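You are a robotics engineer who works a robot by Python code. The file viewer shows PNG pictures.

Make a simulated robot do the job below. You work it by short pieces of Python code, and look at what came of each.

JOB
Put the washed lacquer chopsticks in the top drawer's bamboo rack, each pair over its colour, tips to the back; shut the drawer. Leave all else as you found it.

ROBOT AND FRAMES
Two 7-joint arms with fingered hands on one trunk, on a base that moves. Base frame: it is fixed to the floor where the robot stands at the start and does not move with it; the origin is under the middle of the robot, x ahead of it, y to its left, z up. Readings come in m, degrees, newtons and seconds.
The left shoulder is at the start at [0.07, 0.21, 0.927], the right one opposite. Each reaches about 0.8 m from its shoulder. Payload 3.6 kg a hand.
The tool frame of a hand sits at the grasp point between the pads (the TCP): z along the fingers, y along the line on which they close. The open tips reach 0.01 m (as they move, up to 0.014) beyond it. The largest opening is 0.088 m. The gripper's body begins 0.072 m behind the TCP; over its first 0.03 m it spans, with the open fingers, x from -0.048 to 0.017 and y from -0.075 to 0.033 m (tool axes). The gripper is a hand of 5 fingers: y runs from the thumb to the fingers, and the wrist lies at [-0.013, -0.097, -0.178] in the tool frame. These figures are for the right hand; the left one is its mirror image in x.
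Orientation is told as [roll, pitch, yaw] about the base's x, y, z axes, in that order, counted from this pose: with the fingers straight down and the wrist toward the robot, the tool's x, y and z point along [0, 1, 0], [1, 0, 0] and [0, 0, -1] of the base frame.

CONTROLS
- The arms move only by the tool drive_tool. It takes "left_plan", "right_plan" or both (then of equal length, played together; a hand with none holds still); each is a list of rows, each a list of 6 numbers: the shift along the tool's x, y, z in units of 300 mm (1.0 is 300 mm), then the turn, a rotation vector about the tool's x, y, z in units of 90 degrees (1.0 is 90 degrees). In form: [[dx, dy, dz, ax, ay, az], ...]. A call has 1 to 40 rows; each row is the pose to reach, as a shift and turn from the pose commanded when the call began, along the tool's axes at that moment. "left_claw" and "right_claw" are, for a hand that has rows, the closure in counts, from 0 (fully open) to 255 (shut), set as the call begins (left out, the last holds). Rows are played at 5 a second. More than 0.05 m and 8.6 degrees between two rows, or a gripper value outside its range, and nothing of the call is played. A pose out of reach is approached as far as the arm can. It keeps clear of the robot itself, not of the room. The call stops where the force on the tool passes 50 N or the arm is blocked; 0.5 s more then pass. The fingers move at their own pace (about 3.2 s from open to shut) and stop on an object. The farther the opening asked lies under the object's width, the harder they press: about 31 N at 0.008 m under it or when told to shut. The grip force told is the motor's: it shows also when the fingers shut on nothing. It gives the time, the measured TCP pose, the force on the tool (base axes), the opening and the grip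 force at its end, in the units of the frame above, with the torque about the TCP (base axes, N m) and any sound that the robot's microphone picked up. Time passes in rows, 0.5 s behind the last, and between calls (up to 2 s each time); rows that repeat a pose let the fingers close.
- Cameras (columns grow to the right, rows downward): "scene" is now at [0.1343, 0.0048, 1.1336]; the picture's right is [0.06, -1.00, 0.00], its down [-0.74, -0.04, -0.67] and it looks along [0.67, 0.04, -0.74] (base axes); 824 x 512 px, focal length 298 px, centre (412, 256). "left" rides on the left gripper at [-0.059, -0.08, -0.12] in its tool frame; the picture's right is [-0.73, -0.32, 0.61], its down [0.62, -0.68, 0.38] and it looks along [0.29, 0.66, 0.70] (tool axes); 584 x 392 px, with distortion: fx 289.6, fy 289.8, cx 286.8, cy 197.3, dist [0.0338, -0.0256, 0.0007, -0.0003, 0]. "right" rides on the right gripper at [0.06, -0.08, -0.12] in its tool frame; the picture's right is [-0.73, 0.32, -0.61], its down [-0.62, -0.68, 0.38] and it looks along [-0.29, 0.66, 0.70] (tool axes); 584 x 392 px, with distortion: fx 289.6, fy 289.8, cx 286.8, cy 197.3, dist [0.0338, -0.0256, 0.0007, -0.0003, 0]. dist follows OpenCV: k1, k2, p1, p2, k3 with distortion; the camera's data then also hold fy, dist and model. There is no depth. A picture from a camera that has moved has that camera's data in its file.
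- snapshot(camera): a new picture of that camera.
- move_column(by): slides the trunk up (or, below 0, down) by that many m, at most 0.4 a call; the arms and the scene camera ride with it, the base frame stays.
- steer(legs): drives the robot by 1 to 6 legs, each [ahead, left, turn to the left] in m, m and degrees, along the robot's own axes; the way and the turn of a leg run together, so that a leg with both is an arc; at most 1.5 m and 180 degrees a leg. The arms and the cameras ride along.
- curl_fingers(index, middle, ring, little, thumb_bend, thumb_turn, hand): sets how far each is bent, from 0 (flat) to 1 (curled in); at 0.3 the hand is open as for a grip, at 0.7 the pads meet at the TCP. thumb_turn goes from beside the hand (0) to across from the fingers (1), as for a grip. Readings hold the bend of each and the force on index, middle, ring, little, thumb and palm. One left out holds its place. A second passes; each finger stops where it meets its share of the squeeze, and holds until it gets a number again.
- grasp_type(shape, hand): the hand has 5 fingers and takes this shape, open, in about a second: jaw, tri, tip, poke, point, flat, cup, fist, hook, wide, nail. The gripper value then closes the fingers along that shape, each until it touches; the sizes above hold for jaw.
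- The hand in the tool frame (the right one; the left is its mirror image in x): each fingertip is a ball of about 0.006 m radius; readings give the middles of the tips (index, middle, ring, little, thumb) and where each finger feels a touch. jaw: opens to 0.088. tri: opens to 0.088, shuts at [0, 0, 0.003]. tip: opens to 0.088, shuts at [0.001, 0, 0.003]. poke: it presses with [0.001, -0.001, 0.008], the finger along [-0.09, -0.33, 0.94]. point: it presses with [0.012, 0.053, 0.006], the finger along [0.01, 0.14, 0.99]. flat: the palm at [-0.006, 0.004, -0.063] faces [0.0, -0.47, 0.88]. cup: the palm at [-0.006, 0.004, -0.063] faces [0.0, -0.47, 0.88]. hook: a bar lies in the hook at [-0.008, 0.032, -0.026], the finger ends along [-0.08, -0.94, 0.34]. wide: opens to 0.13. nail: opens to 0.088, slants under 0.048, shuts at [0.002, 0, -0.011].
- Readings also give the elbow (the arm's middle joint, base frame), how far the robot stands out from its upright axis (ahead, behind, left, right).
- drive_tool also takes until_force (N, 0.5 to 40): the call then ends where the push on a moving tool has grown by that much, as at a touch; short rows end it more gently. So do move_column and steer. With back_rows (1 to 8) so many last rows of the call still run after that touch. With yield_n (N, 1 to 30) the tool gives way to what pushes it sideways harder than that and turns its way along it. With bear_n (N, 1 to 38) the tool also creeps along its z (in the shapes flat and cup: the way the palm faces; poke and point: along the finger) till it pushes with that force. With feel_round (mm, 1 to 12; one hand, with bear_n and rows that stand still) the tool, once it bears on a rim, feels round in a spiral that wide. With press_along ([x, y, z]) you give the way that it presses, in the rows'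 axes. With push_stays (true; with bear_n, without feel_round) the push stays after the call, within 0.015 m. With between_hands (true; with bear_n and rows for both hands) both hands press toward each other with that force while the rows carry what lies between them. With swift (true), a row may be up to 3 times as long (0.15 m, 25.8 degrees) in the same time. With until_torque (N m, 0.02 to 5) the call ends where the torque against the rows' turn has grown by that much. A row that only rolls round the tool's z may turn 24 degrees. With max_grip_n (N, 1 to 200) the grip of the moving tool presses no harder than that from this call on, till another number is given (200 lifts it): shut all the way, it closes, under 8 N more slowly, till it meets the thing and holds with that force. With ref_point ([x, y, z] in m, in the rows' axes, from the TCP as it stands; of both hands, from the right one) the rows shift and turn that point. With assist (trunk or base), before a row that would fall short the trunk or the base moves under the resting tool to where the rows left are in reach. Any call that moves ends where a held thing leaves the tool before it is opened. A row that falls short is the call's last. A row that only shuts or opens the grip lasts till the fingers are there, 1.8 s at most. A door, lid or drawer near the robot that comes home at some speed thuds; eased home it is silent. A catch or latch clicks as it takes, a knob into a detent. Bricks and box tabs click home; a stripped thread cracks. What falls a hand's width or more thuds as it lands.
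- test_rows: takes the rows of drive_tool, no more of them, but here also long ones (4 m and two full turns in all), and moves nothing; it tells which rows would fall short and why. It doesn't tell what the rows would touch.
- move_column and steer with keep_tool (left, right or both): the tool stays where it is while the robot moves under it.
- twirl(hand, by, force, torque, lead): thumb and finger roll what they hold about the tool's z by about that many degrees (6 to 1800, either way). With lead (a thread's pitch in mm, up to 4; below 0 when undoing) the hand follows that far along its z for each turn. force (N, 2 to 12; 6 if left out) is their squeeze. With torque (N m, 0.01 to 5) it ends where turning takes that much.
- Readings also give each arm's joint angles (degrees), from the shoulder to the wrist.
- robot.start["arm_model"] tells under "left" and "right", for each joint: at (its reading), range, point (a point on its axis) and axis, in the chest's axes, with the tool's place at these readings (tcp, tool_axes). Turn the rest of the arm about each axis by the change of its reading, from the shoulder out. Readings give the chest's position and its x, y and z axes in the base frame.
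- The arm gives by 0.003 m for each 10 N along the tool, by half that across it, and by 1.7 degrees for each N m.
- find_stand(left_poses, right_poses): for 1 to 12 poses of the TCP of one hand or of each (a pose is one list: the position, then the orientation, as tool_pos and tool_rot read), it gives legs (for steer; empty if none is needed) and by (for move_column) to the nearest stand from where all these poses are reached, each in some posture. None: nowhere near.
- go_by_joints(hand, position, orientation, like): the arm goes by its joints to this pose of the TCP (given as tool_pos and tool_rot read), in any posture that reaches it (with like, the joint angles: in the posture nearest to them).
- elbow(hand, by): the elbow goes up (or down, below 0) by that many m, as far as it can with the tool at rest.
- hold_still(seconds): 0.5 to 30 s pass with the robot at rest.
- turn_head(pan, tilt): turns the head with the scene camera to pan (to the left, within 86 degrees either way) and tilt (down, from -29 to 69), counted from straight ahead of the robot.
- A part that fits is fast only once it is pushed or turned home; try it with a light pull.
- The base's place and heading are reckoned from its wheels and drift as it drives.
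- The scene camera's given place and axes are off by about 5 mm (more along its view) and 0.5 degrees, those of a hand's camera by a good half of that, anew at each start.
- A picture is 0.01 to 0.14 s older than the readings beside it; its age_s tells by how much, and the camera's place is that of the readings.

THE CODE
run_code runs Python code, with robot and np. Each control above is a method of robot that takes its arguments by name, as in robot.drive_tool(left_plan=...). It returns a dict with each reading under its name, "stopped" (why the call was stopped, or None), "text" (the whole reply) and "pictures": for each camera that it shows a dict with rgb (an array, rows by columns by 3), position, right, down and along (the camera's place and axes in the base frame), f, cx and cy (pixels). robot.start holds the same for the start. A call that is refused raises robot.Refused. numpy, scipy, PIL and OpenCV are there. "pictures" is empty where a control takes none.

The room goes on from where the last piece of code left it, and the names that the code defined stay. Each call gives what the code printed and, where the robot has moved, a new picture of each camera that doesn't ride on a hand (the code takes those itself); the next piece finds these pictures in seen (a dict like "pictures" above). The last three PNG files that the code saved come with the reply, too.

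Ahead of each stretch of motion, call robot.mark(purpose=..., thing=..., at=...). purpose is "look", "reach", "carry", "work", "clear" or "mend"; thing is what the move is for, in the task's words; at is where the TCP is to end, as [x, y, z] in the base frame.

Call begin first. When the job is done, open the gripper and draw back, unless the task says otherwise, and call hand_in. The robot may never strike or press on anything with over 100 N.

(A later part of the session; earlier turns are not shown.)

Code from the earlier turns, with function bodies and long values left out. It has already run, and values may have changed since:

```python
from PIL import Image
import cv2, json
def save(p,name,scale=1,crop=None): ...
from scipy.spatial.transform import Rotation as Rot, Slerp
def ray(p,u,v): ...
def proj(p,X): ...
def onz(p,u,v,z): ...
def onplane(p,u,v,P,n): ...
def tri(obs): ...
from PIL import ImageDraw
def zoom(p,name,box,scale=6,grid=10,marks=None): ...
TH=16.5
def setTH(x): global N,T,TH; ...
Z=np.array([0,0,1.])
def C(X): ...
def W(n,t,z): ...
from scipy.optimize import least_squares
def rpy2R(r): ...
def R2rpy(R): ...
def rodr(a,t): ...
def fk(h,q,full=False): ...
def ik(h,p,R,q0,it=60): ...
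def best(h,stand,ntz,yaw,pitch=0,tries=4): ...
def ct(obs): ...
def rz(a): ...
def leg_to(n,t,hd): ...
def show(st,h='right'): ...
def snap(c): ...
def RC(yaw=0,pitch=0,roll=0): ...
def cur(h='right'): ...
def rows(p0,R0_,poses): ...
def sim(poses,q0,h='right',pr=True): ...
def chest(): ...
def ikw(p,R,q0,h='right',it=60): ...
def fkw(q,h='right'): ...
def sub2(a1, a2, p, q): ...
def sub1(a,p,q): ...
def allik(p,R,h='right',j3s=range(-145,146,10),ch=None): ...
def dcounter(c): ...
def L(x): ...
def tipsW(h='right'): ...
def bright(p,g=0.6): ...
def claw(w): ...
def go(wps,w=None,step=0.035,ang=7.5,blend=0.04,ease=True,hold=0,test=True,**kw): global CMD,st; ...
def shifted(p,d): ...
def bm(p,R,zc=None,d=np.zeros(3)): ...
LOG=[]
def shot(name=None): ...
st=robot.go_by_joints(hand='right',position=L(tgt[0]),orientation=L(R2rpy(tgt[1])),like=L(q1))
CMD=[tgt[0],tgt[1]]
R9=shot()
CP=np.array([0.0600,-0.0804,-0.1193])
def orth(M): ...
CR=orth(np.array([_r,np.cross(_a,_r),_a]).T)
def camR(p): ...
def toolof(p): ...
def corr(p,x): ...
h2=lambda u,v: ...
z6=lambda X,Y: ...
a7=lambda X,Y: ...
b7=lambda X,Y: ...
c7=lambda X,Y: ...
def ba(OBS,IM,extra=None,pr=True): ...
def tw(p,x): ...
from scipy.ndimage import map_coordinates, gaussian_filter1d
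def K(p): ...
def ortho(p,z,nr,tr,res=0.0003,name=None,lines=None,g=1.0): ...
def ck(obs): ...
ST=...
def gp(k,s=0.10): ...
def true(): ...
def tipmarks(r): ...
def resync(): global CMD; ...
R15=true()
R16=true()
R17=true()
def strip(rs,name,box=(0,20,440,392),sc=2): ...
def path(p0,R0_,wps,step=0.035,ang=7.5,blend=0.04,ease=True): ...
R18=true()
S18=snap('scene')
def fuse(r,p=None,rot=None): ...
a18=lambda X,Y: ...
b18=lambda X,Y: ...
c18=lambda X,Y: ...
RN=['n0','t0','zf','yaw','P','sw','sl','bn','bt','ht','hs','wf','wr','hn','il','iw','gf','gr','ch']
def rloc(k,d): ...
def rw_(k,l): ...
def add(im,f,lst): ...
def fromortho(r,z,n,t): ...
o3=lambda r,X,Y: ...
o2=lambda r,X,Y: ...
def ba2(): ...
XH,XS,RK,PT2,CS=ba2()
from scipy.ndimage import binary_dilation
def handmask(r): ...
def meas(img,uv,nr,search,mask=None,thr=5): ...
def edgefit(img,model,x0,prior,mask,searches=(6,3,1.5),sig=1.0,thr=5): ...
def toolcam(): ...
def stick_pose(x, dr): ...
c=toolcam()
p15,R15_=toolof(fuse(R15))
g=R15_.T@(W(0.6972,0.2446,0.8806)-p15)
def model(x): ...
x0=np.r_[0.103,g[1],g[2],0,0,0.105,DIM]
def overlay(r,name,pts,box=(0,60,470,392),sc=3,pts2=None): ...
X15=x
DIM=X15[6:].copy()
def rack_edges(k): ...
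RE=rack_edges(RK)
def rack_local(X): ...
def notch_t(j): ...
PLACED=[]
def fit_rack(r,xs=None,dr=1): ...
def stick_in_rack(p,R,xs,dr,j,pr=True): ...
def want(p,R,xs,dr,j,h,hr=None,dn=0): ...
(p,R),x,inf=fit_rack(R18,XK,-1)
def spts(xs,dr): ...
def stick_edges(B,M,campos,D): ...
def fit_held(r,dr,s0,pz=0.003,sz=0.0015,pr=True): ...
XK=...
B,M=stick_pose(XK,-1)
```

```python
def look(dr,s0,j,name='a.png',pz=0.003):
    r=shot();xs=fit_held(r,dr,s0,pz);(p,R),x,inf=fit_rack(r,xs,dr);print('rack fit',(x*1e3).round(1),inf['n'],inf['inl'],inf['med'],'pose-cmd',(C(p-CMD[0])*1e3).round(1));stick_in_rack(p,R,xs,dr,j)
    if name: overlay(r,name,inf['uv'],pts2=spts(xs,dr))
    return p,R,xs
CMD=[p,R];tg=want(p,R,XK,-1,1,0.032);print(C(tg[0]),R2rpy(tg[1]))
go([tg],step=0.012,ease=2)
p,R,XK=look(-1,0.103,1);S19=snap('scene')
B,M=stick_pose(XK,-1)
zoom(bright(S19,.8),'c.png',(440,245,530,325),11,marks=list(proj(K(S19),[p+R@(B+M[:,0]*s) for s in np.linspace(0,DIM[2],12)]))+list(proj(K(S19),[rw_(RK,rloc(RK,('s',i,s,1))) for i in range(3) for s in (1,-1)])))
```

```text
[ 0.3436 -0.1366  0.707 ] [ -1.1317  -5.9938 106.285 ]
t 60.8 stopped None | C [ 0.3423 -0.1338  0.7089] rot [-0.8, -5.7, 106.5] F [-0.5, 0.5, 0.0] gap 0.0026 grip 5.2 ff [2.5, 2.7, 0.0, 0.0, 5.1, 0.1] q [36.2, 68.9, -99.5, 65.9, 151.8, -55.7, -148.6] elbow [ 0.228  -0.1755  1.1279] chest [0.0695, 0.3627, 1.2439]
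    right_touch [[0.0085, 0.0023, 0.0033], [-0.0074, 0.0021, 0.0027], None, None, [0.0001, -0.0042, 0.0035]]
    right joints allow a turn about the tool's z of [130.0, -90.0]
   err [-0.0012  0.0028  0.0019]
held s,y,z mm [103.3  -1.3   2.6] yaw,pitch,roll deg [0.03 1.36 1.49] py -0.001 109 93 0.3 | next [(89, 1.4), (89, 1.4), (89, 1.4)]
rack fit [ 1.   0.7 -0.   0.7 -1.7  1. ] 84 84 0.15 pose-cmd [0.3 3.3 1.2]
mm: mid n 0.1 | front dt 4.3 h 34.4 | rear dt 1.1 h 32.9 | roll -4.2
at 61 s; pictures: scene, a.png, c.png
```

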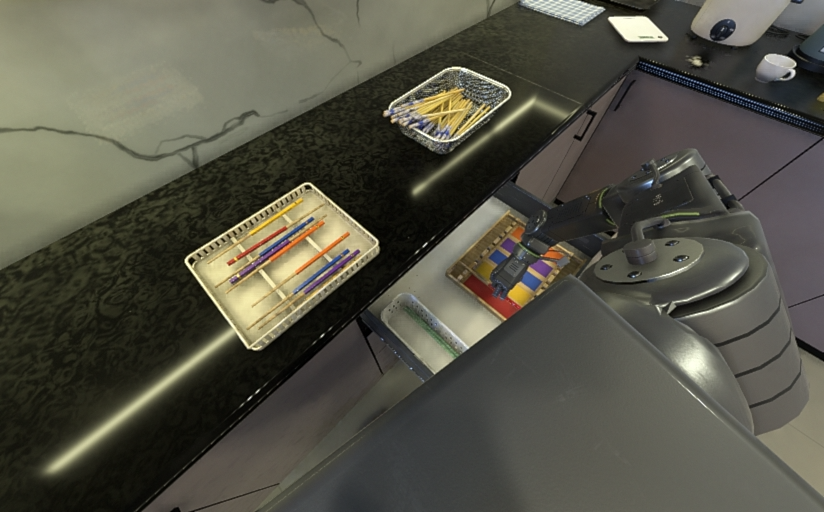

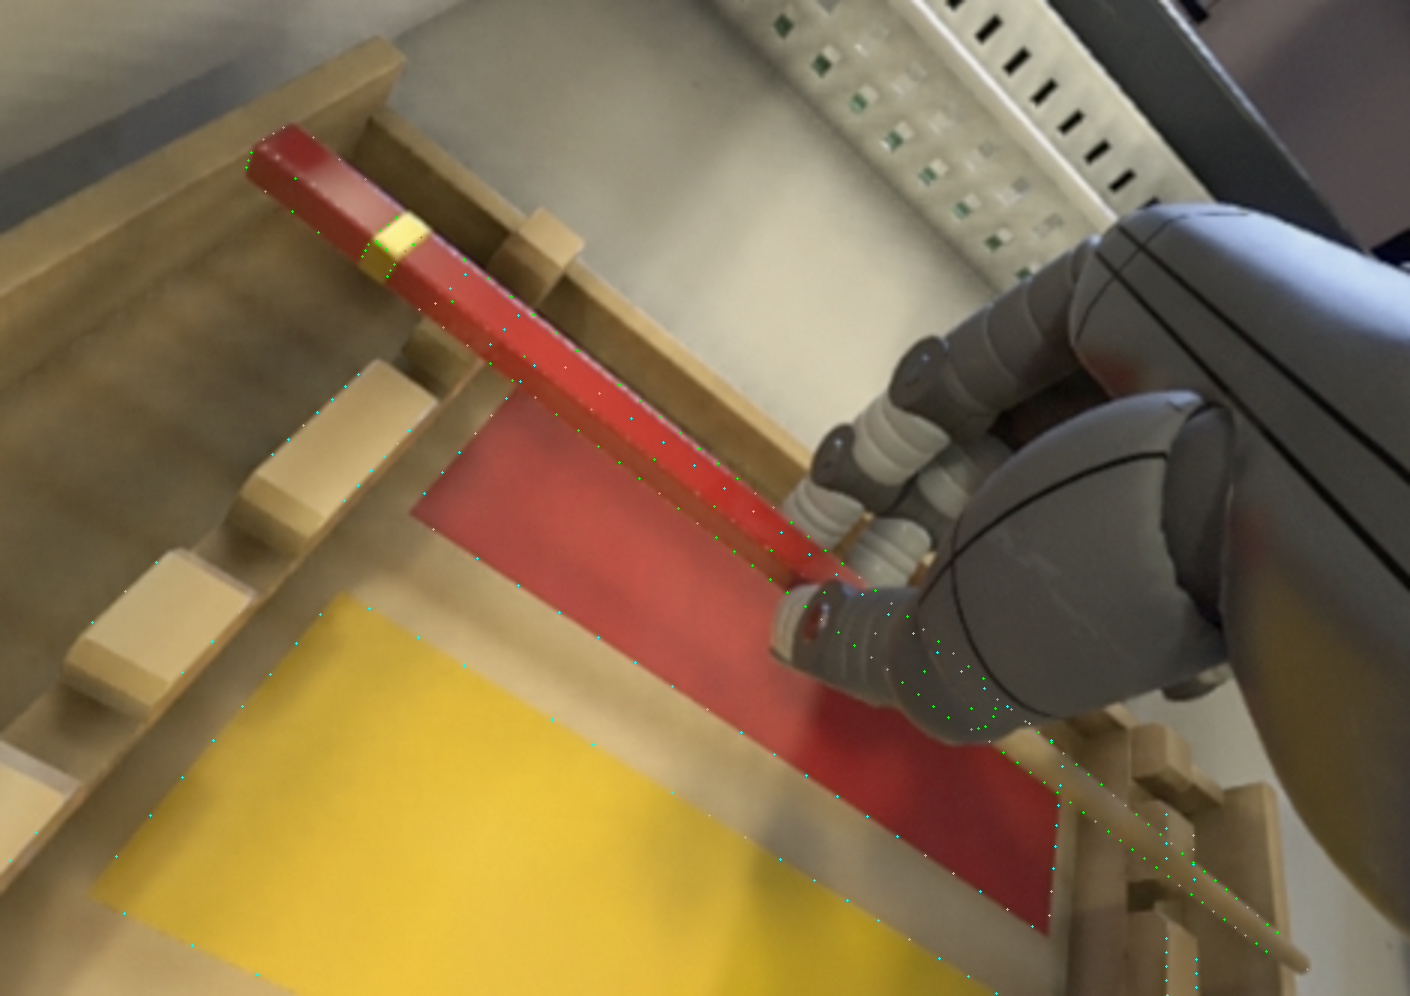

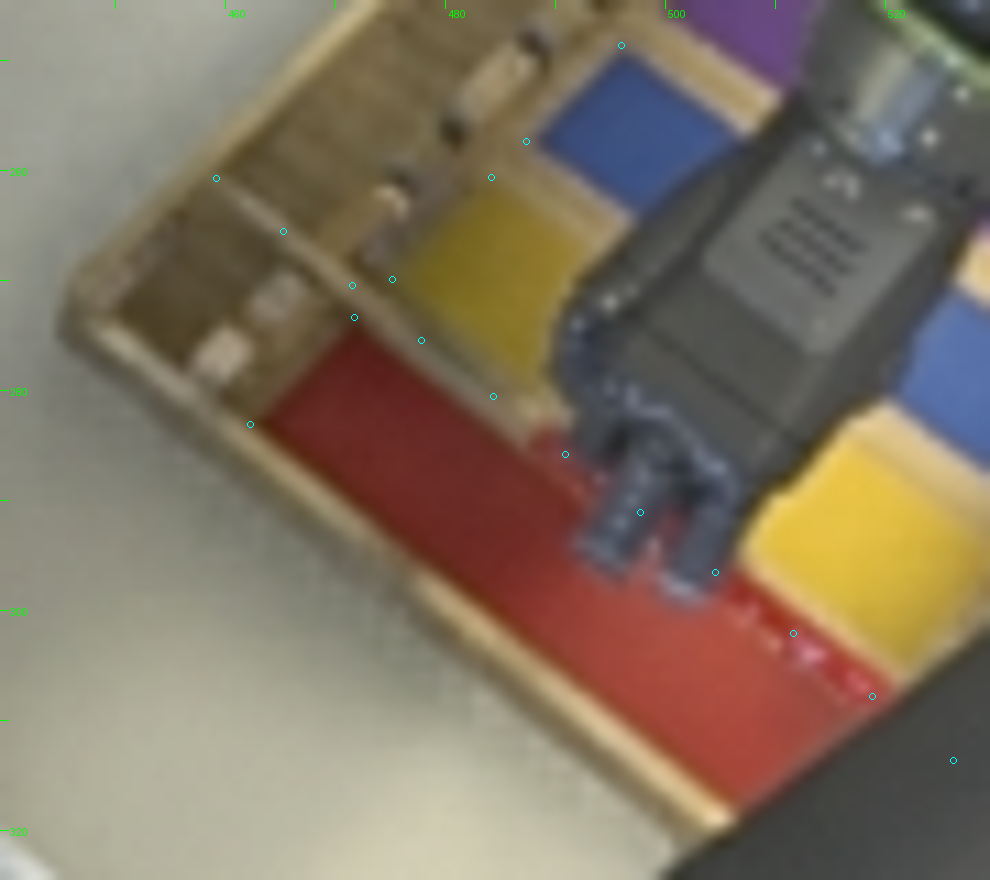

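```python
CMD=[p,R]
go([want(p,R,XK,-1,1,0.031),want(p,R,XK,-1,1,0.0245)],step=0.003,blend=0.001,ease=0)
p,R,XK=look(-1,0.103,1)
```

```text
t 62.2 stopped None | C [ 0.3425 -0.137   0.6979] rot [-1.4, -5.9, 107.6] F [-0.1, 0.5, 0.3] gap 0.0027 grip 4.9 ff [2.6, 2.6, 0.1, 0.0, 5.3, 0.0] q [29.0, 66.9, -89.7, 61.8, 147.6, -58.4, -148.9] elbow [ 0.2229 -0.1738  1.1146] chest [0.0694, 0.3626, 1.2443]
    right_touch [[0.0082, 0.0017, 0.0031], [-0.007, 0.0019, 0.0027], None, None, [-0.0007, -0.0049, 0.0021]]
    right joints allow a turn about the tool's z of [130.0, -80.0]
   err [-0.0013 -0.0006 -0.001 ]
held s,y,z mm [103.3  -1.6   2. ] yaw,pitch,roll deg [0.77 0.77 1.64] py -0.00155 107 88 0.25 | next [(86, 0.8), (86, 0.8), (86, 0.8)]
rack fit [ 0.5  0.1  0.3  0.5 -2.2  0. ] 95 95 0.16 pose-cmd [-1.2 -0.2 -0.7]
mm: mid n -1.2 | front dt 0.3 h 23.6 | rear dt -2.1 h 25.6 | roll -4.2
at 62 s; pictures: scene, a.png
```

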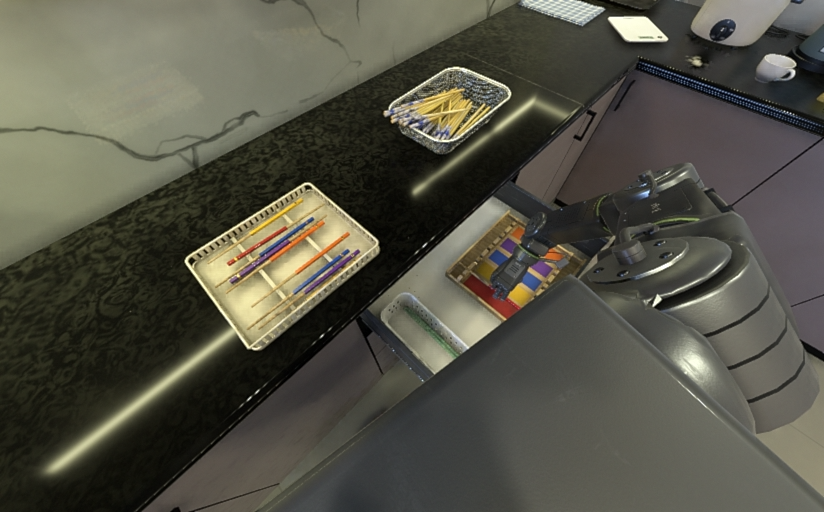

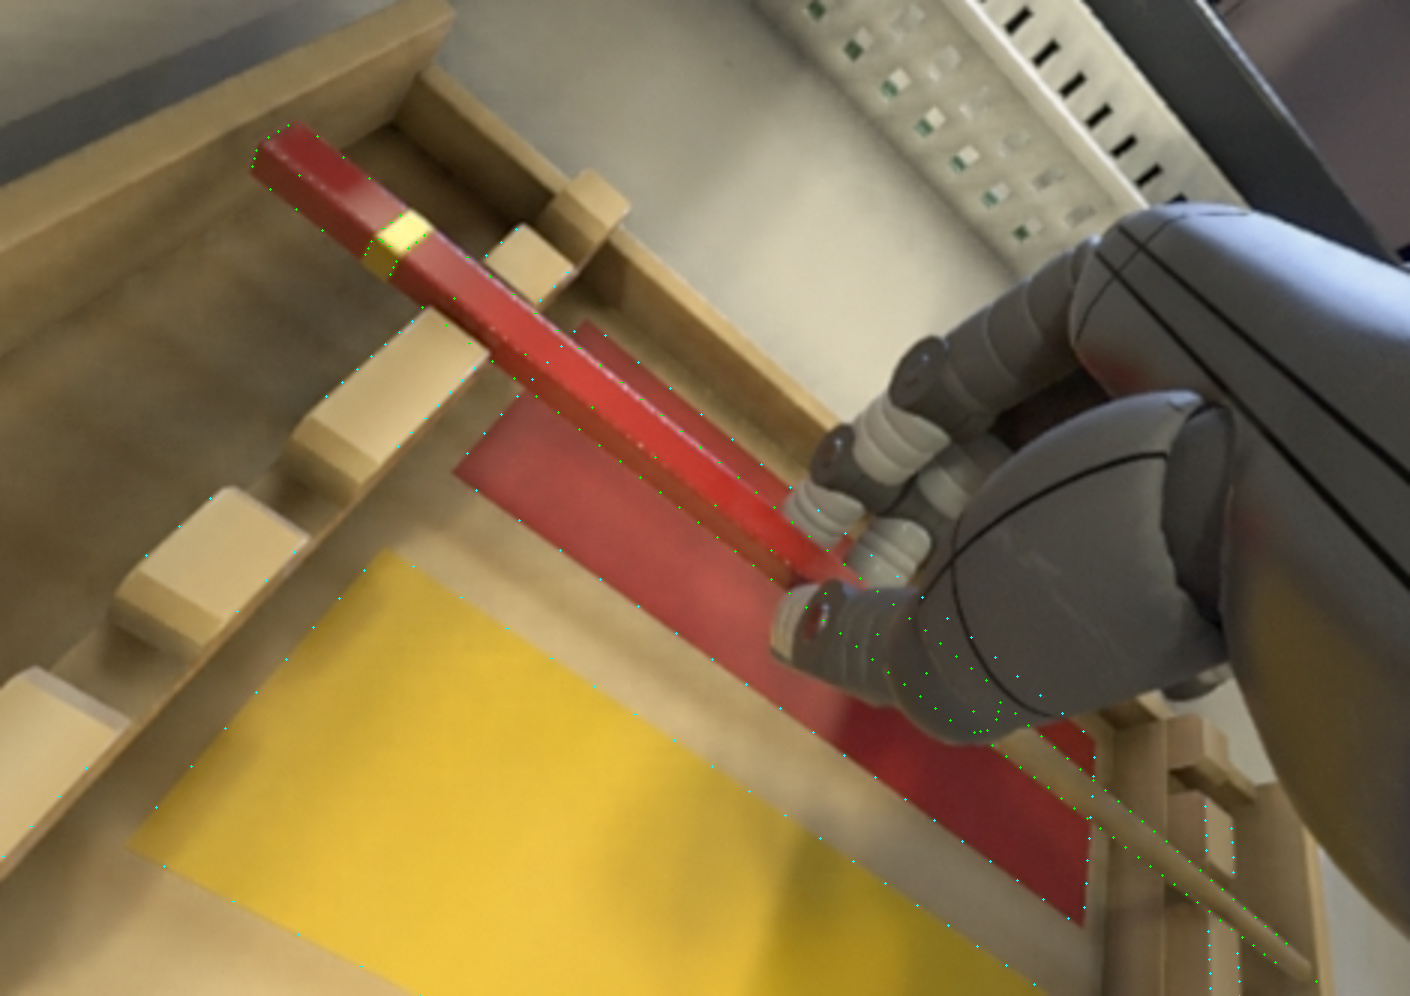

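```python
CMD=[p,R]
tg=want(p,R,XK,-1,1,0.019)
go([(tg[0],orth(tg[1]+R))],step=0.003,ease=0)
p,R,XK=look(-1,0.103,1,name=None)
def ends(r,name,j,sc=6,hw=55,hh=45):
    (p,R),x,inf=fit_rack(r);ims=[]
    for e in (-0.105,0.105):
        u,v=proj(toolcam(),(rw_(RK,[e,notch_t(j),0.022])-p)@R)[0];u=int(np.clip(u,hw,584-hw));v=int(np.clip(v,hh,392-hh))
        ims.append(np.array(Image.fromarray(bright(r,.75)['rgb']).crop((u-hw,v-hh,u+hw,v+hh)).resize((2*hw*sc,2*hh*sc),Image.BICUBIC)))
    Image.fromarray(np.hstack(ims)).save(name)
ends(LOG[-1],'a.png',1)
```

```text
t 63.2 stopped None | C [ 0.3443 -0.1361  0.6925] rot [-1.4, -6.0, 107.6] F [0.2, 0.6, -0.6] gap 0.0027 grip 5.4 ff [2.5, 2.7, 0.1, 0.1, 5.2, 0.0] q [26.4, 65.8, -85.6, 60.4, 145.4, -59.3, -148.2] elbow [ 0.2222 -0.1694  1.1086] chest [0.0694, 0.3627, 1.244]
    right_touch [[0.0083, 0.0013, 0.003], [-0.0073, 0.0028, 0.0034], None, None, [0.0003, -0.0059, 0.0035]]
    right joints allow a turn about the tool's z of [130.0, -80.0]
   err [ 0.0005 -0.0001 -0.0003]
held s,y,z mm [103.2  -1.9   1.6] yaw,pitch,roll deg [0.58 0.66 1.5 ] py -0.001925 105 96 0.23 | next [(93, 0.7), (93, 0.6), (93, 0.6)]
rack fit [ 0.1  0.1  1.1  0.3 -3.   0.3] 95 95 0.17 pose-cmd [0.7 0.4 0.9]
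mm: mid n 0.8 | front dt 0.8 h 19.4 | rear dt -1.1 h 21.8 | roll -4.5
at 63 s; pictures: scene, a.png
```

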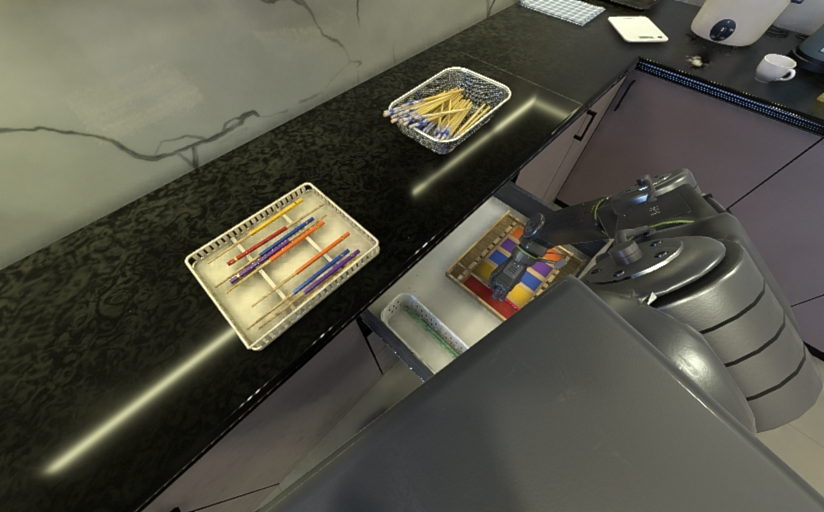

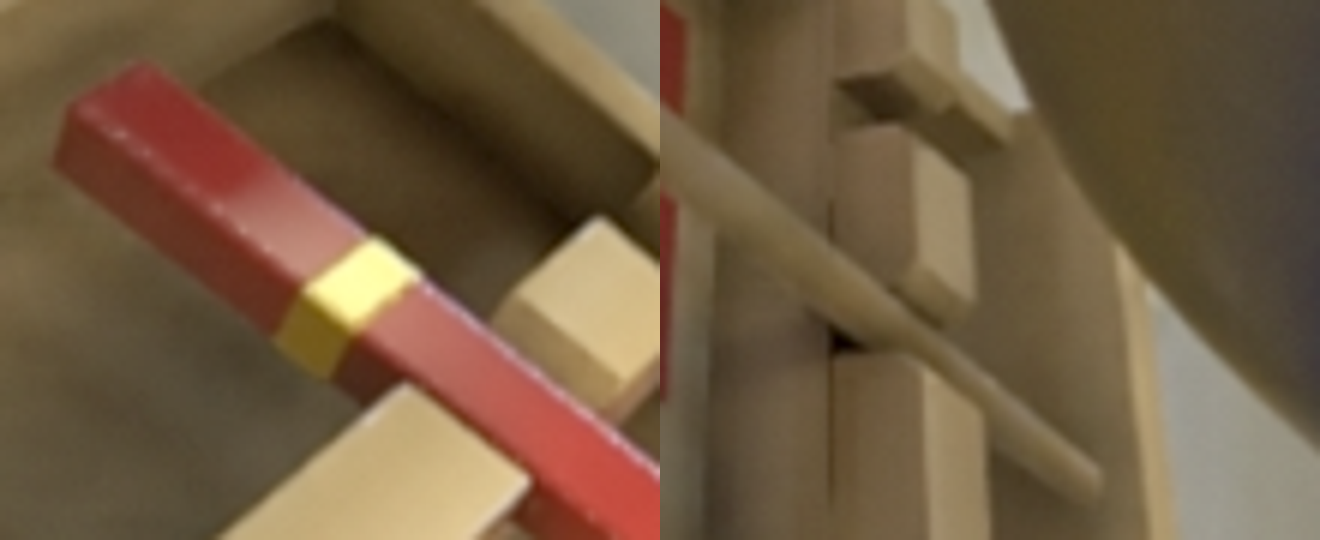

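```python
robot.mark(purpose='clear',thing='red lacquer chopstick',at=L(p+0.06*Z))
CMD=[p,R]
go([],w=0.014,hold=1)
r=shot();print(st['right_fingertips']);ends(r,'a.png',1)
def fit_lying(r,j):
    (p,R),x,inf=fit_rack(r);tc=toolcam()
    def pose(x):
        A=rw_(RK,[-RK[7],notch_t(j)+x[1],x[2]]);Bq=rw_(RK,[RK[7],notch_t(j)+x[3],x[4]]);d=(Bq-A)/np.linalg.norm(Bq-A);l=np.cross(Z,d);l/=np.linalg.norm(l)
        return (A+Bq)/2+d*(x[0]-DIM[2]/2),np.array([d,l,np.cross(d,l)]).T
    def model(x):
        a,b=stick_edges(*pose(x),p+R@tc['position'],DIM);return proj(tc,(a-p)@R),proj(tc,(b-p)@R)
    x0=np.array([0,0,0.018,0,0.018])
    x,inf=edgefit(r['rgb'],model,x0,lambda x:(x-x0)/[0.004,0.0004,0.005,0.0004,0.005],handmask(r),(7,4,2,1.2))
    print('lying mm: mid n, dt front, h front, dt rear, h rear',(x*1e3).round(1),inf['n'],inf['inl'],inf['med'])
fit_lying(r,1)
```

```text
t 64.9 stopped None | C [ 0.3442 -0.1359  0.6929] rot [-1.4, -6.0, 107.6] F [0.7, -0.6, -0.7] gap 0.0133 grip 0.0 ff [0.0, 0.0, 0.0, 0.0, 0.1, 0.1] q [26.5, 65.8, -85.6, 60.5, 145.4, -59.4, -148.1] elbow [ 0.223  -0.1681  1.1082] chest [0.0695, 0.3627, 1.244]
    left_mean force [-0.26, 0.2, 0.15]
    right_mean force [0.08, -0.22, -0.17]
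    right joints allow a turn about the tool's z of [130.0, -80.0]
   err [-0.0003 -0.0002 -0.0009]
[[0.0068, 0.0141, 0.0049], [-0.0071, 0.0128, 0.0029], [-0.0204, -0.0064, -0.0467], [-0.0302, -0.007, -0.0526], [0.0002, -0.014, 0.0034]]
lying mm: mid n, dt front, h front, dt rear, h rear [ 1.2  0.1 18.5 -0.1 18.6] 105 91 0.27
at 65 s; pictures: scene, a.png
```

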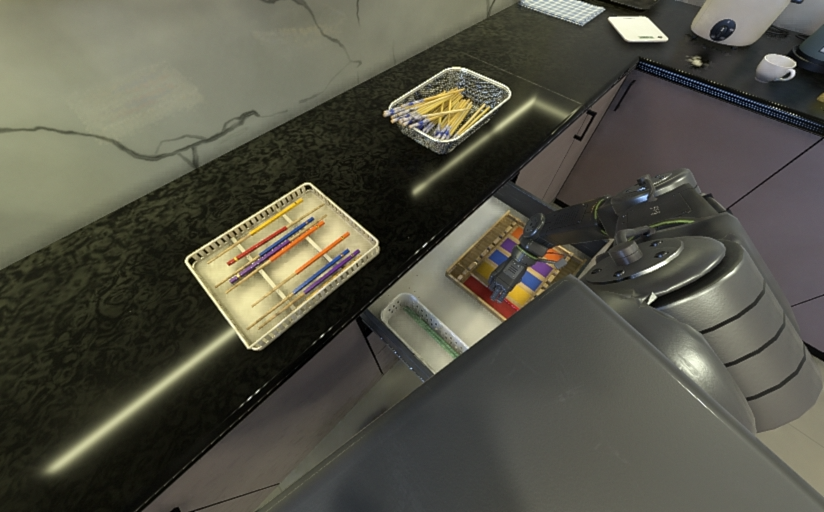

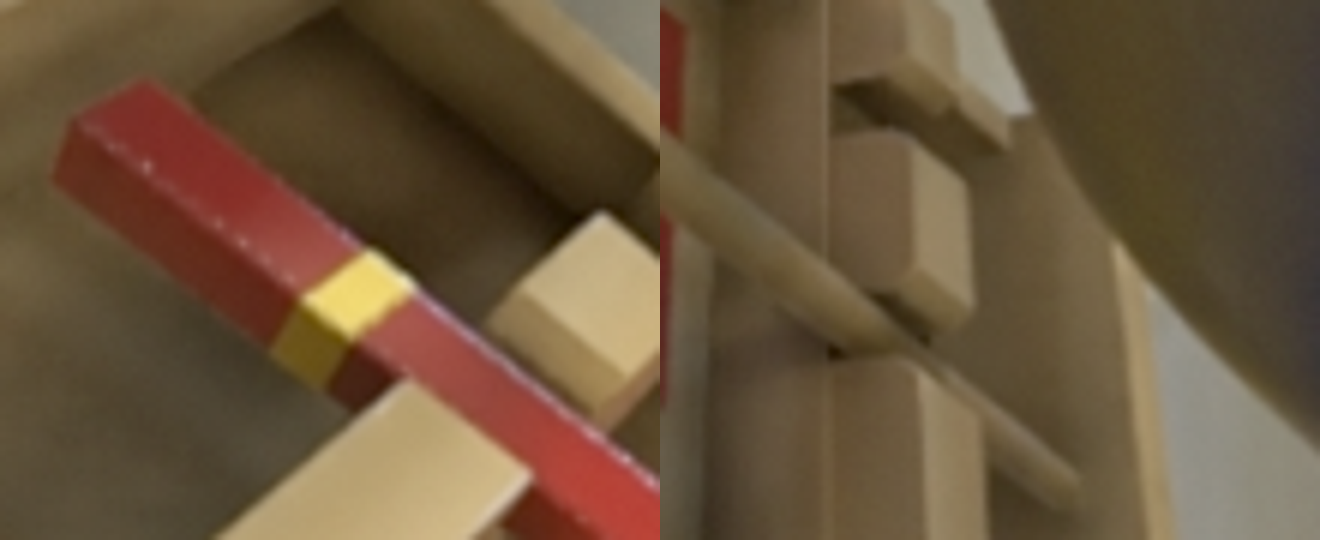

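```python
PLACED.append(1)
ZC=0.8804
for k in ST: ST[k]=tuple((a[0]-0.0015-(a[0]-0.6)*0.006,a[1]) for a in ST[k])
def fit_basket(r,k,name=None,searches=(8,5,3,1.5),upd=True):
    p,R=toolof(fuse(r));tc=toolcam();a,b=map(np.array,ST[k]);ang=np.arctan2(b[1]-a[1],b[0]-a[0])
    def pose(x):
        d=W(np.cos(x[2]),np.sin(x[2]),x[4]);d/=np.linalg.norm(d);l=np.cross(Z,d);l/=np.linalg.norm(l);return W(x[0],x[1],x[3])-d*0.1,np.array([d,l,np.cross(d,l)]).T
    def model(x):
        A,B=stick_edges(*pose(x),p+R@tc['position'],DIM);return proj(tc,(A-p)@R),proj(tc,(B-p)@R)
    x0=np.array([a[0]+0.1*np.cos(ang),a[1]+0.1*np.sin(ang),ang,ZC,0]);res=[];m=handmask(r)
    for dn in (-0.002,0,0.002):
        x,inf=edgefit(r['rgb'],model,x0+[dn,0,0,0,0],lambda x:(x-x0)/[0.01,0.01,0.1,0.0008,0.003],m,searches);res.append((inf['inl']-10*inf['med'],x,inf))
    _,x,inf=max(res,key=lambda a:a[0]);B,M=pose(x)
    print(k,'moved by (mm, mrad)',((x-x0)*1e3).round(1),inf['n'],inf['inl'],inf['med'])
    if upd: ST[k]=(tuple(C(B)[:2]),tuple(C(B+M[:,0]*0.144)[:2]))
    if name: overlay(r,name,model(x)[0],sc=2)
    return p,R,x[3]
def to_basket(k,side,s=0.106,dn=0,w=0.016,pit=-6,z=0.897,thing=''):
    n,t,y=gp(k,s);c=C(CMD[0]);y0,p0=R2rpy(CMD[1])[2]-TH,R2rpy(CMD[1])[1]
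    robot.mark(purpose='reach',thing=thing,at=L(W(n,t,0.883)))
    up=[(W(c[0],c[1],0.76),CMD[1])]
    if side>0: mid=[(W(0.345,max(c[1],-0.22),0.88),RC(82,p0)),(W(0.42,-0.10,0.92),RC(66,pit)),(W(0.60,0.03,0.94),RC(25,pit))]
    else: mid=[(W(0.36,-0.27,0.88),RC(-80,0)),(W(0.48,-0.19,0.92),RC(-55,0)),(W(0.61,0.0,0.94),RC(-18,pit/2))]
    go(up+mid+[(W(n+dn-0.004,t-0.02,0.94),RC(y,pit)),(W(n+dn,t,z),RC(y,pit))],w=w,step=0.04,ang=8,blend=0.03,ease=3)
    return shot()
r=to_basket('o2',1,thing='orange lacquer chopstick')
p,R,zc=fit_basket(r,'o2','a.png')
```

```text
t 70.3 stopped None | C [0.6663 0.1844 0.8916] rot [-0.1, -5.6, 17.6] F [0.7, 0.0, 0.1] gap 0.0139 grip 0.1 ff [0.1, 0.0, 0.0, 0.1, 0.0, 0.0] q [42.1, 30.4, -67.5, 108.0, 14.1, -72.9, 59.5] elbow [ 0.3696 -0.0588  1.0456] chest [0.0702, 0.3651, 1.245]
    right joints allow a turn about the tool's z of [10.0, -170.0]
   err [ 0.0011 -0.0016 -0.0054]
o2 moved by (mm, mrad) [ 0.4  1.2  2.5  1.2 -1.2] 108 98 0.17
at 70 s; pictures: scene, a.png
```

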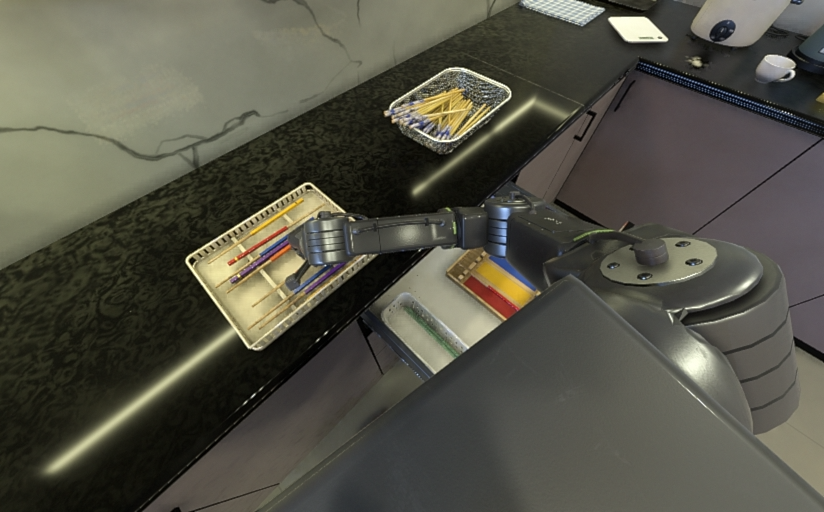

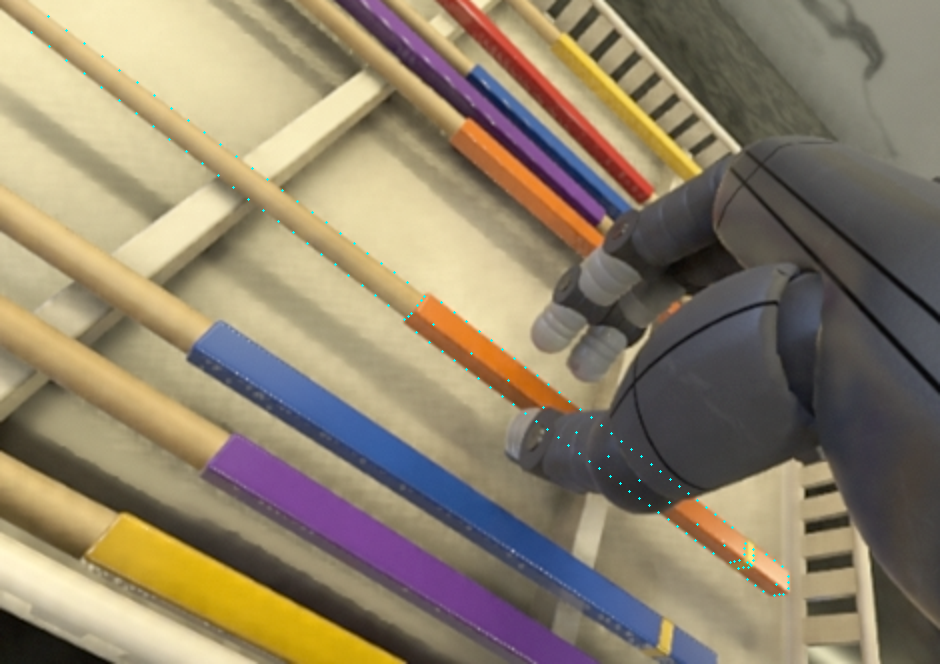

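```python
def grip_pose(k,zc,s=0.106,pit=-6,off=(0,-0.0007,0.0022)):
    n,t,y=gp(k,s);R=RC(y,pit);return W(n,t,zc)-R@np.array(off),R
def close_and_check(k,dr,s=0.106):
    go([],w=0,hold=1,max_grip_n=5)
    r=shot();return fit_held(r,dr,s)
CMD=[p,R]
go([grip_pose('o2',zc)],step=0.006,ease=0)
XK=close_and_check('o2',1)
overlay(LOG[-1],'a.png',spts(XK,1),sc=2)
```

```text
t 71.1 stopped None | C [0.6664 0.1864 0.8863] rot [0.3, -5.9, 17.5] F [0.1, 0.5, 1.2] gap 0.0139 grip 0.0 ff [0.1, 0.0, 0.1, 0.0, 0.0, 0.1] q [41.5, 30.1, -67.7, 107.1, 13.2, -71.7, 59.8] elbow [ 0.3676 -0.0573  1.0444] chest [0.0702, 0.3651, 1.245]
    right joints allow a turn about the tool's z of [10.0, -170.0]
   err [ 0.0003 -0.0008  0.0024]
t 72.5 stopped None | C [0.6664 0.1862 0.8861] rot [0.3, -5.9, 17.5] F [0.4, 0.5, -0.6] gap 0.0027 grip 4.9 ff [3.3, 2.4, 0.0, 0.1, 5.5, 0.1] q [41.5, 30.1, -67.7, 107.1, 13.2, -71.7, 59.8] elbow [ 0.3657 -0.0535  1.0427] chest [0.0702, 0.3651, 1.245]
    left_mean force [0.16, 0.26, 0.04]
    right_mean force [0.1, 0.16, 0.07]
    right_touch [[0.0073, 0.002, 0.0027], [-0.0067, 0.0035, 0.0034], None, None, [0.0001, -0.004, 0.0032]]
    right joints allow a turn about the tool's z of [10.0, -170.0]
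   err [ 0.0003 -0.001   0.0022]
held s,y,z mm [106.6  -1.3   3.6] yaw,pitch,roll deg [-2.72  0.38  3.82] py -0.0006250000000000001 106 98 0.2 | next [(83, 1.9), (76, -1.3), (42, 0.7)]
at 73 s; pictures: scene, a.png
```

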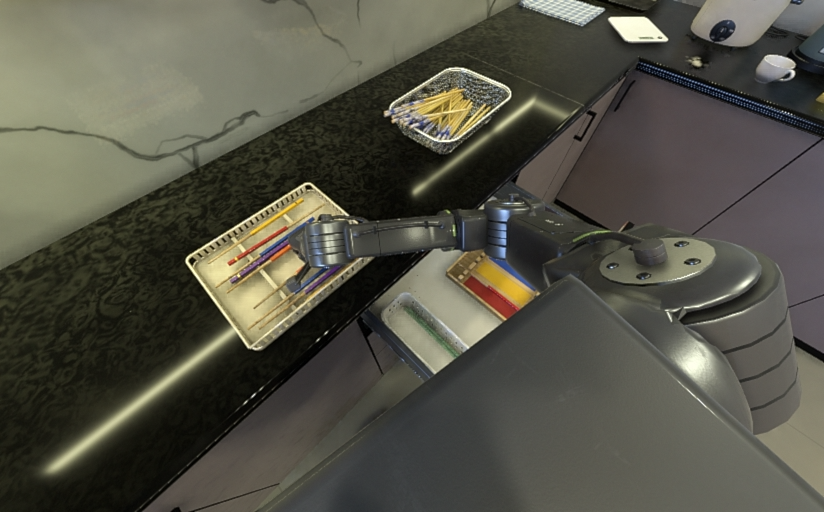

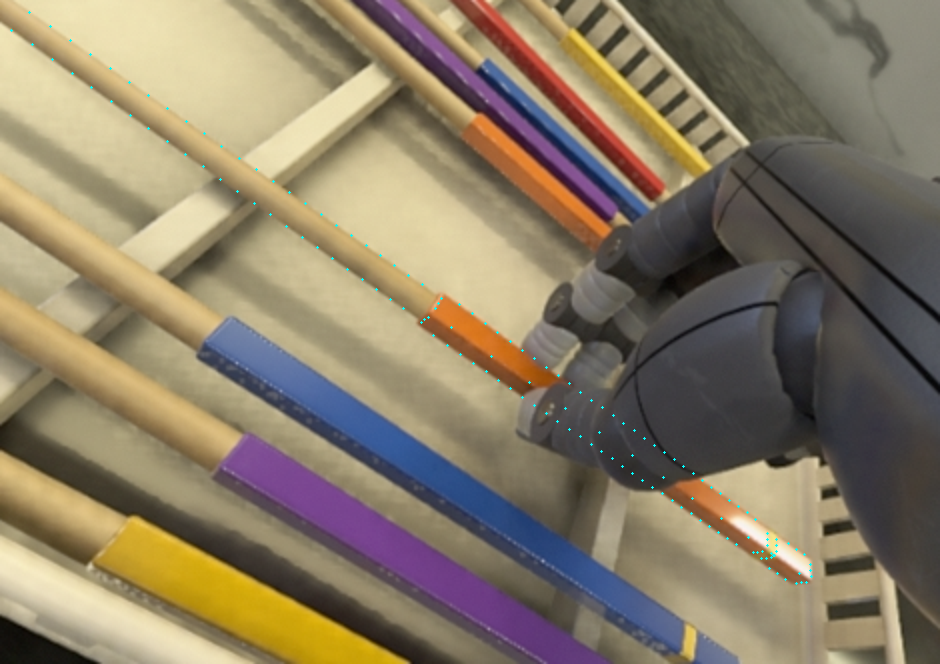

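```python
def to_rack(xs,dr,j,thing,pit=-6,h=0.045):
    c=C(CMD[0]);tg=want(W(0.345,-0.2,0.7),RC(-90*dr,pit),xs,dr,j,h);e=C(tg[0]);p0=R2rpy(CMD[1])[1]
    robot.mark(purpose='carry',thing=thing,at=L(tg[0]-(h-0.019)*Z))
    up=[(W(c[0],c[1],0.94),CMD[1])]
    if dr<0: mid=[(W(0.60,0.03,0.94),RC(32,p0)),(W(0.42,min(-0.10,e[1]+0.08),0.92),RC(74,pit)),(W(e[0],e[1],0.885),tg[1])]
    else: mid=[(W(0.62,0.0,0.945),RC(-20,pit/2)),(W(0.47,-0.2,0.925),RC(-62,0)),(W(e[0],min(e[1],-0.27),0.885),rz(3)@tg[1]),(W(e[0],e[1],0.77),tg[1])]
    go(up+mid+[tg],step=0.032,ang=6.5,blend=0.03,ease=4)
resync()
to_rack(XK,1,8,'orange lacquer chopstick')
p,R,XK=look(1,0.1066,8)
```

```text
t 79.9 stopped None | C [ 0.3476 -0.3517  0.7216] rot [-0.3, -6.1, -75.0] F [-0.1, 0.0, 0.6] gap 0.0011 grip 4.8 ff [3.1, 2.6, 0.1, 0.1, 5.7, 0.1] q [20.5, 73.0, -78.2, 73.7, 20.4, -48.2, 135.1] elbow [ 0.196  -0.182   1.1375] chest [0.0685, 0.3636, 1.2442]
    right_touch [[0.0067, 0.0038, 0.0033], [-0.0083, 0.003, 0.0026], None, None, [-0.0004, -0.0039, 0.0038]]
    right joints allow a turn about the tool's z of [80.0, -50.0]
   err [-0.0009  0.001   0.0012]
held s,y,z mm [105.8  -1.    4.3] yaw,pitch,roll deg [-2.3   0.25  1.76] py -0.0002499999999999998 107 97 0.15 | next [(96, 0.3), (85, -0.6), (46, 1.1)]
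rack fit [ 1.5  0.3  0.8 -0.4  0.7  1.3] 88 86 0.19 pose-cmd [0.4 1.  1.1]
mm: mid n 1.1 | front dt 0.9 h 45.8 | rear dt 0.4 h 44.9 | roll 4.3
at 80 s; pictures: scene, a.png
```

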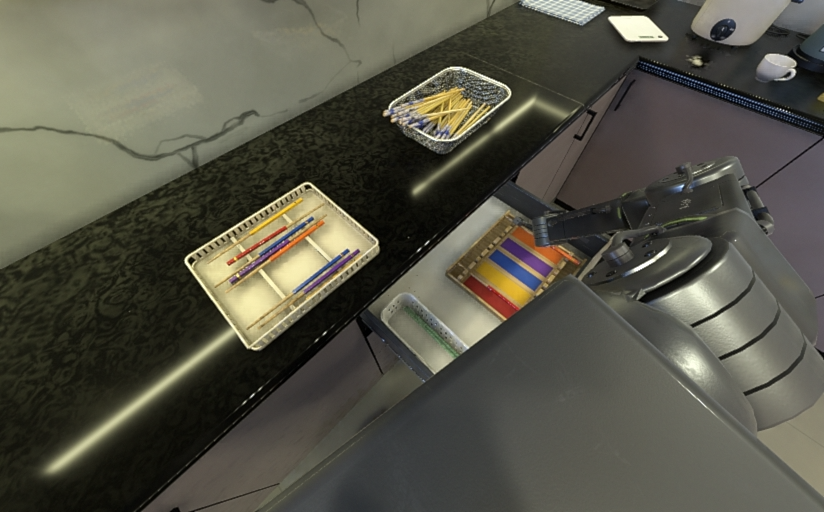

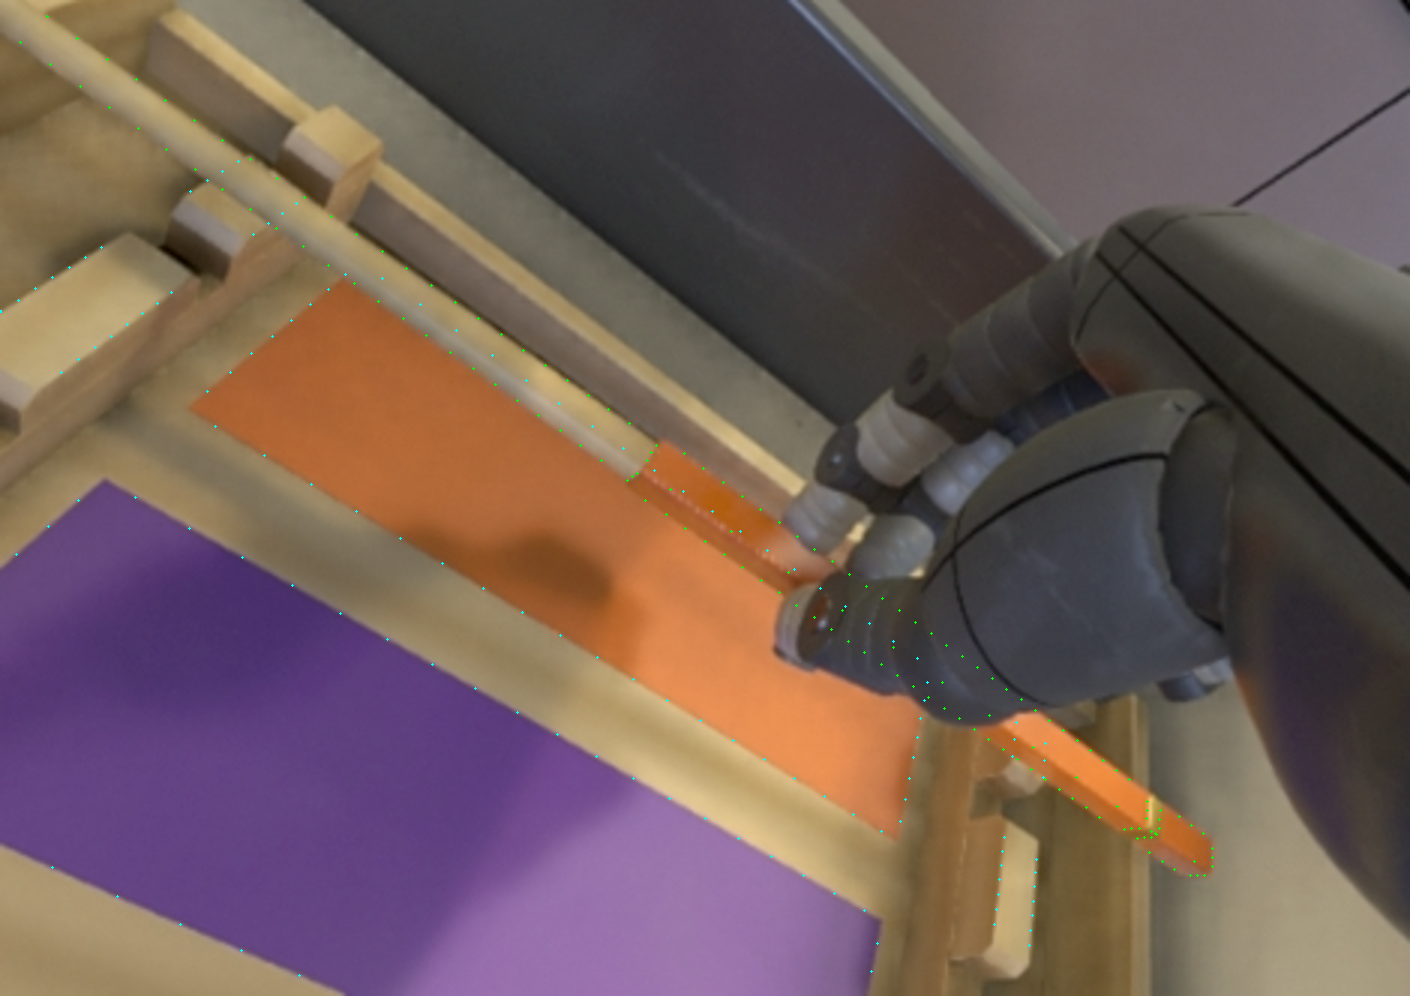

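```python
def errs(p,R,xs,dr,j):
    a,b=stick_in_rack(p,R,xs,dr,j,False);at=lambda n:a+(b-a)*(n-a[0])/(b[0]-a[0])
    return np.array([(a[0]+b[0])/2,at(-RK[7])[1]-notch_t(j),at(RK[7])[1]-notch_t(j),at(-RK[7])[2],at(RK[7])[2]])
def seat(dr,j,h1=0.029,h2=0.0195):
    global p,R,XK,CMD
    CMD=[p,R];go([want(p,R,XK,dr,j,h1)],step=0.007,ease=1)
    p,R,XK=look(dr,XK[0],j,name=None);e=errs(p,R,XK,dr,j)
    if np.abs(e[:3]).max()>0.0045: ends(LOG[-1],'a.png',j);print('OFF');return False
    CMD=[p,R];hh=(e[3]+e[4])/2
    w=[want(p,R,XK,dr,j,hh-0.002)] if np.abs(e[:3]).max()>0.0015 else []
    go(w+[want(p,R,XK,dr,j,h2)],step=0.003,blend=0.001,ease=0)
    p,R,XK=look(dr,XK[0],j,name=None);ends(LOG[-1],'a.png',j);e=errs(p,R,XK,dr,j)
    return bool(np.abs(e[:3]).max()<0.0025 and e[3:].max()<h2+0.0035)
def release(j,thing,w=0.013):
    global CMD
    robot.mark(purpose='clear',thing=thing,at=L(p+0.06*Z));CMD=[p,R]
    go([],w=w,hold=1);r=shot();ends(r,'b.png',j,sc=4);fit_lying(r,j);PLACED.append(j)
ok=seat(1,8);print(ok)
```

```text
t 81.0 stopped None | C [ 0.3469 -0.3533  0.7051] rot [0.2, -6.0, -75.0] F [-1.0, -0.3, 0.0] gap 0.0011 grip 5.3 ff [3.1, 2.4, 0.0, 0.0, 5.8, 0.0] q [19.6, 70.3, -78.1, 69.6, 19.1, -46.0, 136.3] elbow [ 0.1969 -0.1749  1.1216] chest [0.0686, 0.3636, 1.2442]
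    right_touch [[0.0069, 0.0029, 0.0033], [-0.0078, 0.0025, 0.003], None, None, [-0.0003, -0.0041, 0.0034]]
    right joints allow a turn about the tool's z of [70.0, -50.0]
   err [-0.0008 -0.0009  0.    ]
held s,y,z mm [105.5  -1.3   4. ] yaw,pitch,roll deg [-1.64  0.13  0.71] py -0.0007000000000000001 107 97 0.19 | next [(95, 0.1), (94, 0.1), (87, 1.6)]
rack fit [ 1.6  0.9  0.3 -0.3  0.2  0.9] 87 87 0.16 pose-cmd [1.  0.1 0.9]
mm: mid n 1.3 | front dt 1.5 h 29.8 | rear dt -1.2 h 30.6 | roll 5.3
t 82.4 stopped None | C [ 0.3447 -0.3527  0.695 ] rot [-0.1, -6.3, -74.2] F [0.3, 0.4, 0.0] gap 0.0011 grip 4.9 ff [3.2, 2.5, 0.0, 0.0, 5.7, 0.0] q [19.0, 68.4, -78.2, 66.9, 17.9, -44.9, 136.5] elbow [ 0.2011 -0.1706  1.1139] chest [0.0686, 0.3637, 1.2442]
    right_touch [[0.007, 0.0028, 0.0038], [-0.0076, 0.003, 0.0024], None, None, [-0.0004, -0.0045, 0.0027]]
    right joints allow a turn about the tool's z of [70.0, -50.0]
   err [-0.0028 -0.     -0.0003]
held s,y,z mm [105.4  -1.4   3.8] yaw,pitch,roll deg [-1.71  0.25 -0.23] py -0.0007999999999999999 106 96 0.17 | next [(94, 0.3), (94, 0.3), (80, -1.8)]
rack fit [0.9 0.8 0.1 0.4 2.2 1.3] 97 97 0.19 pose-cmd [-1.2  0.5 -0.1]
mm: mid n -1.1 | front dt 0.5 h 19.8 | rear dt 0.7 h 19.3 | roll 6.4
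True
at 82 s; pictures: scene, a.png
```

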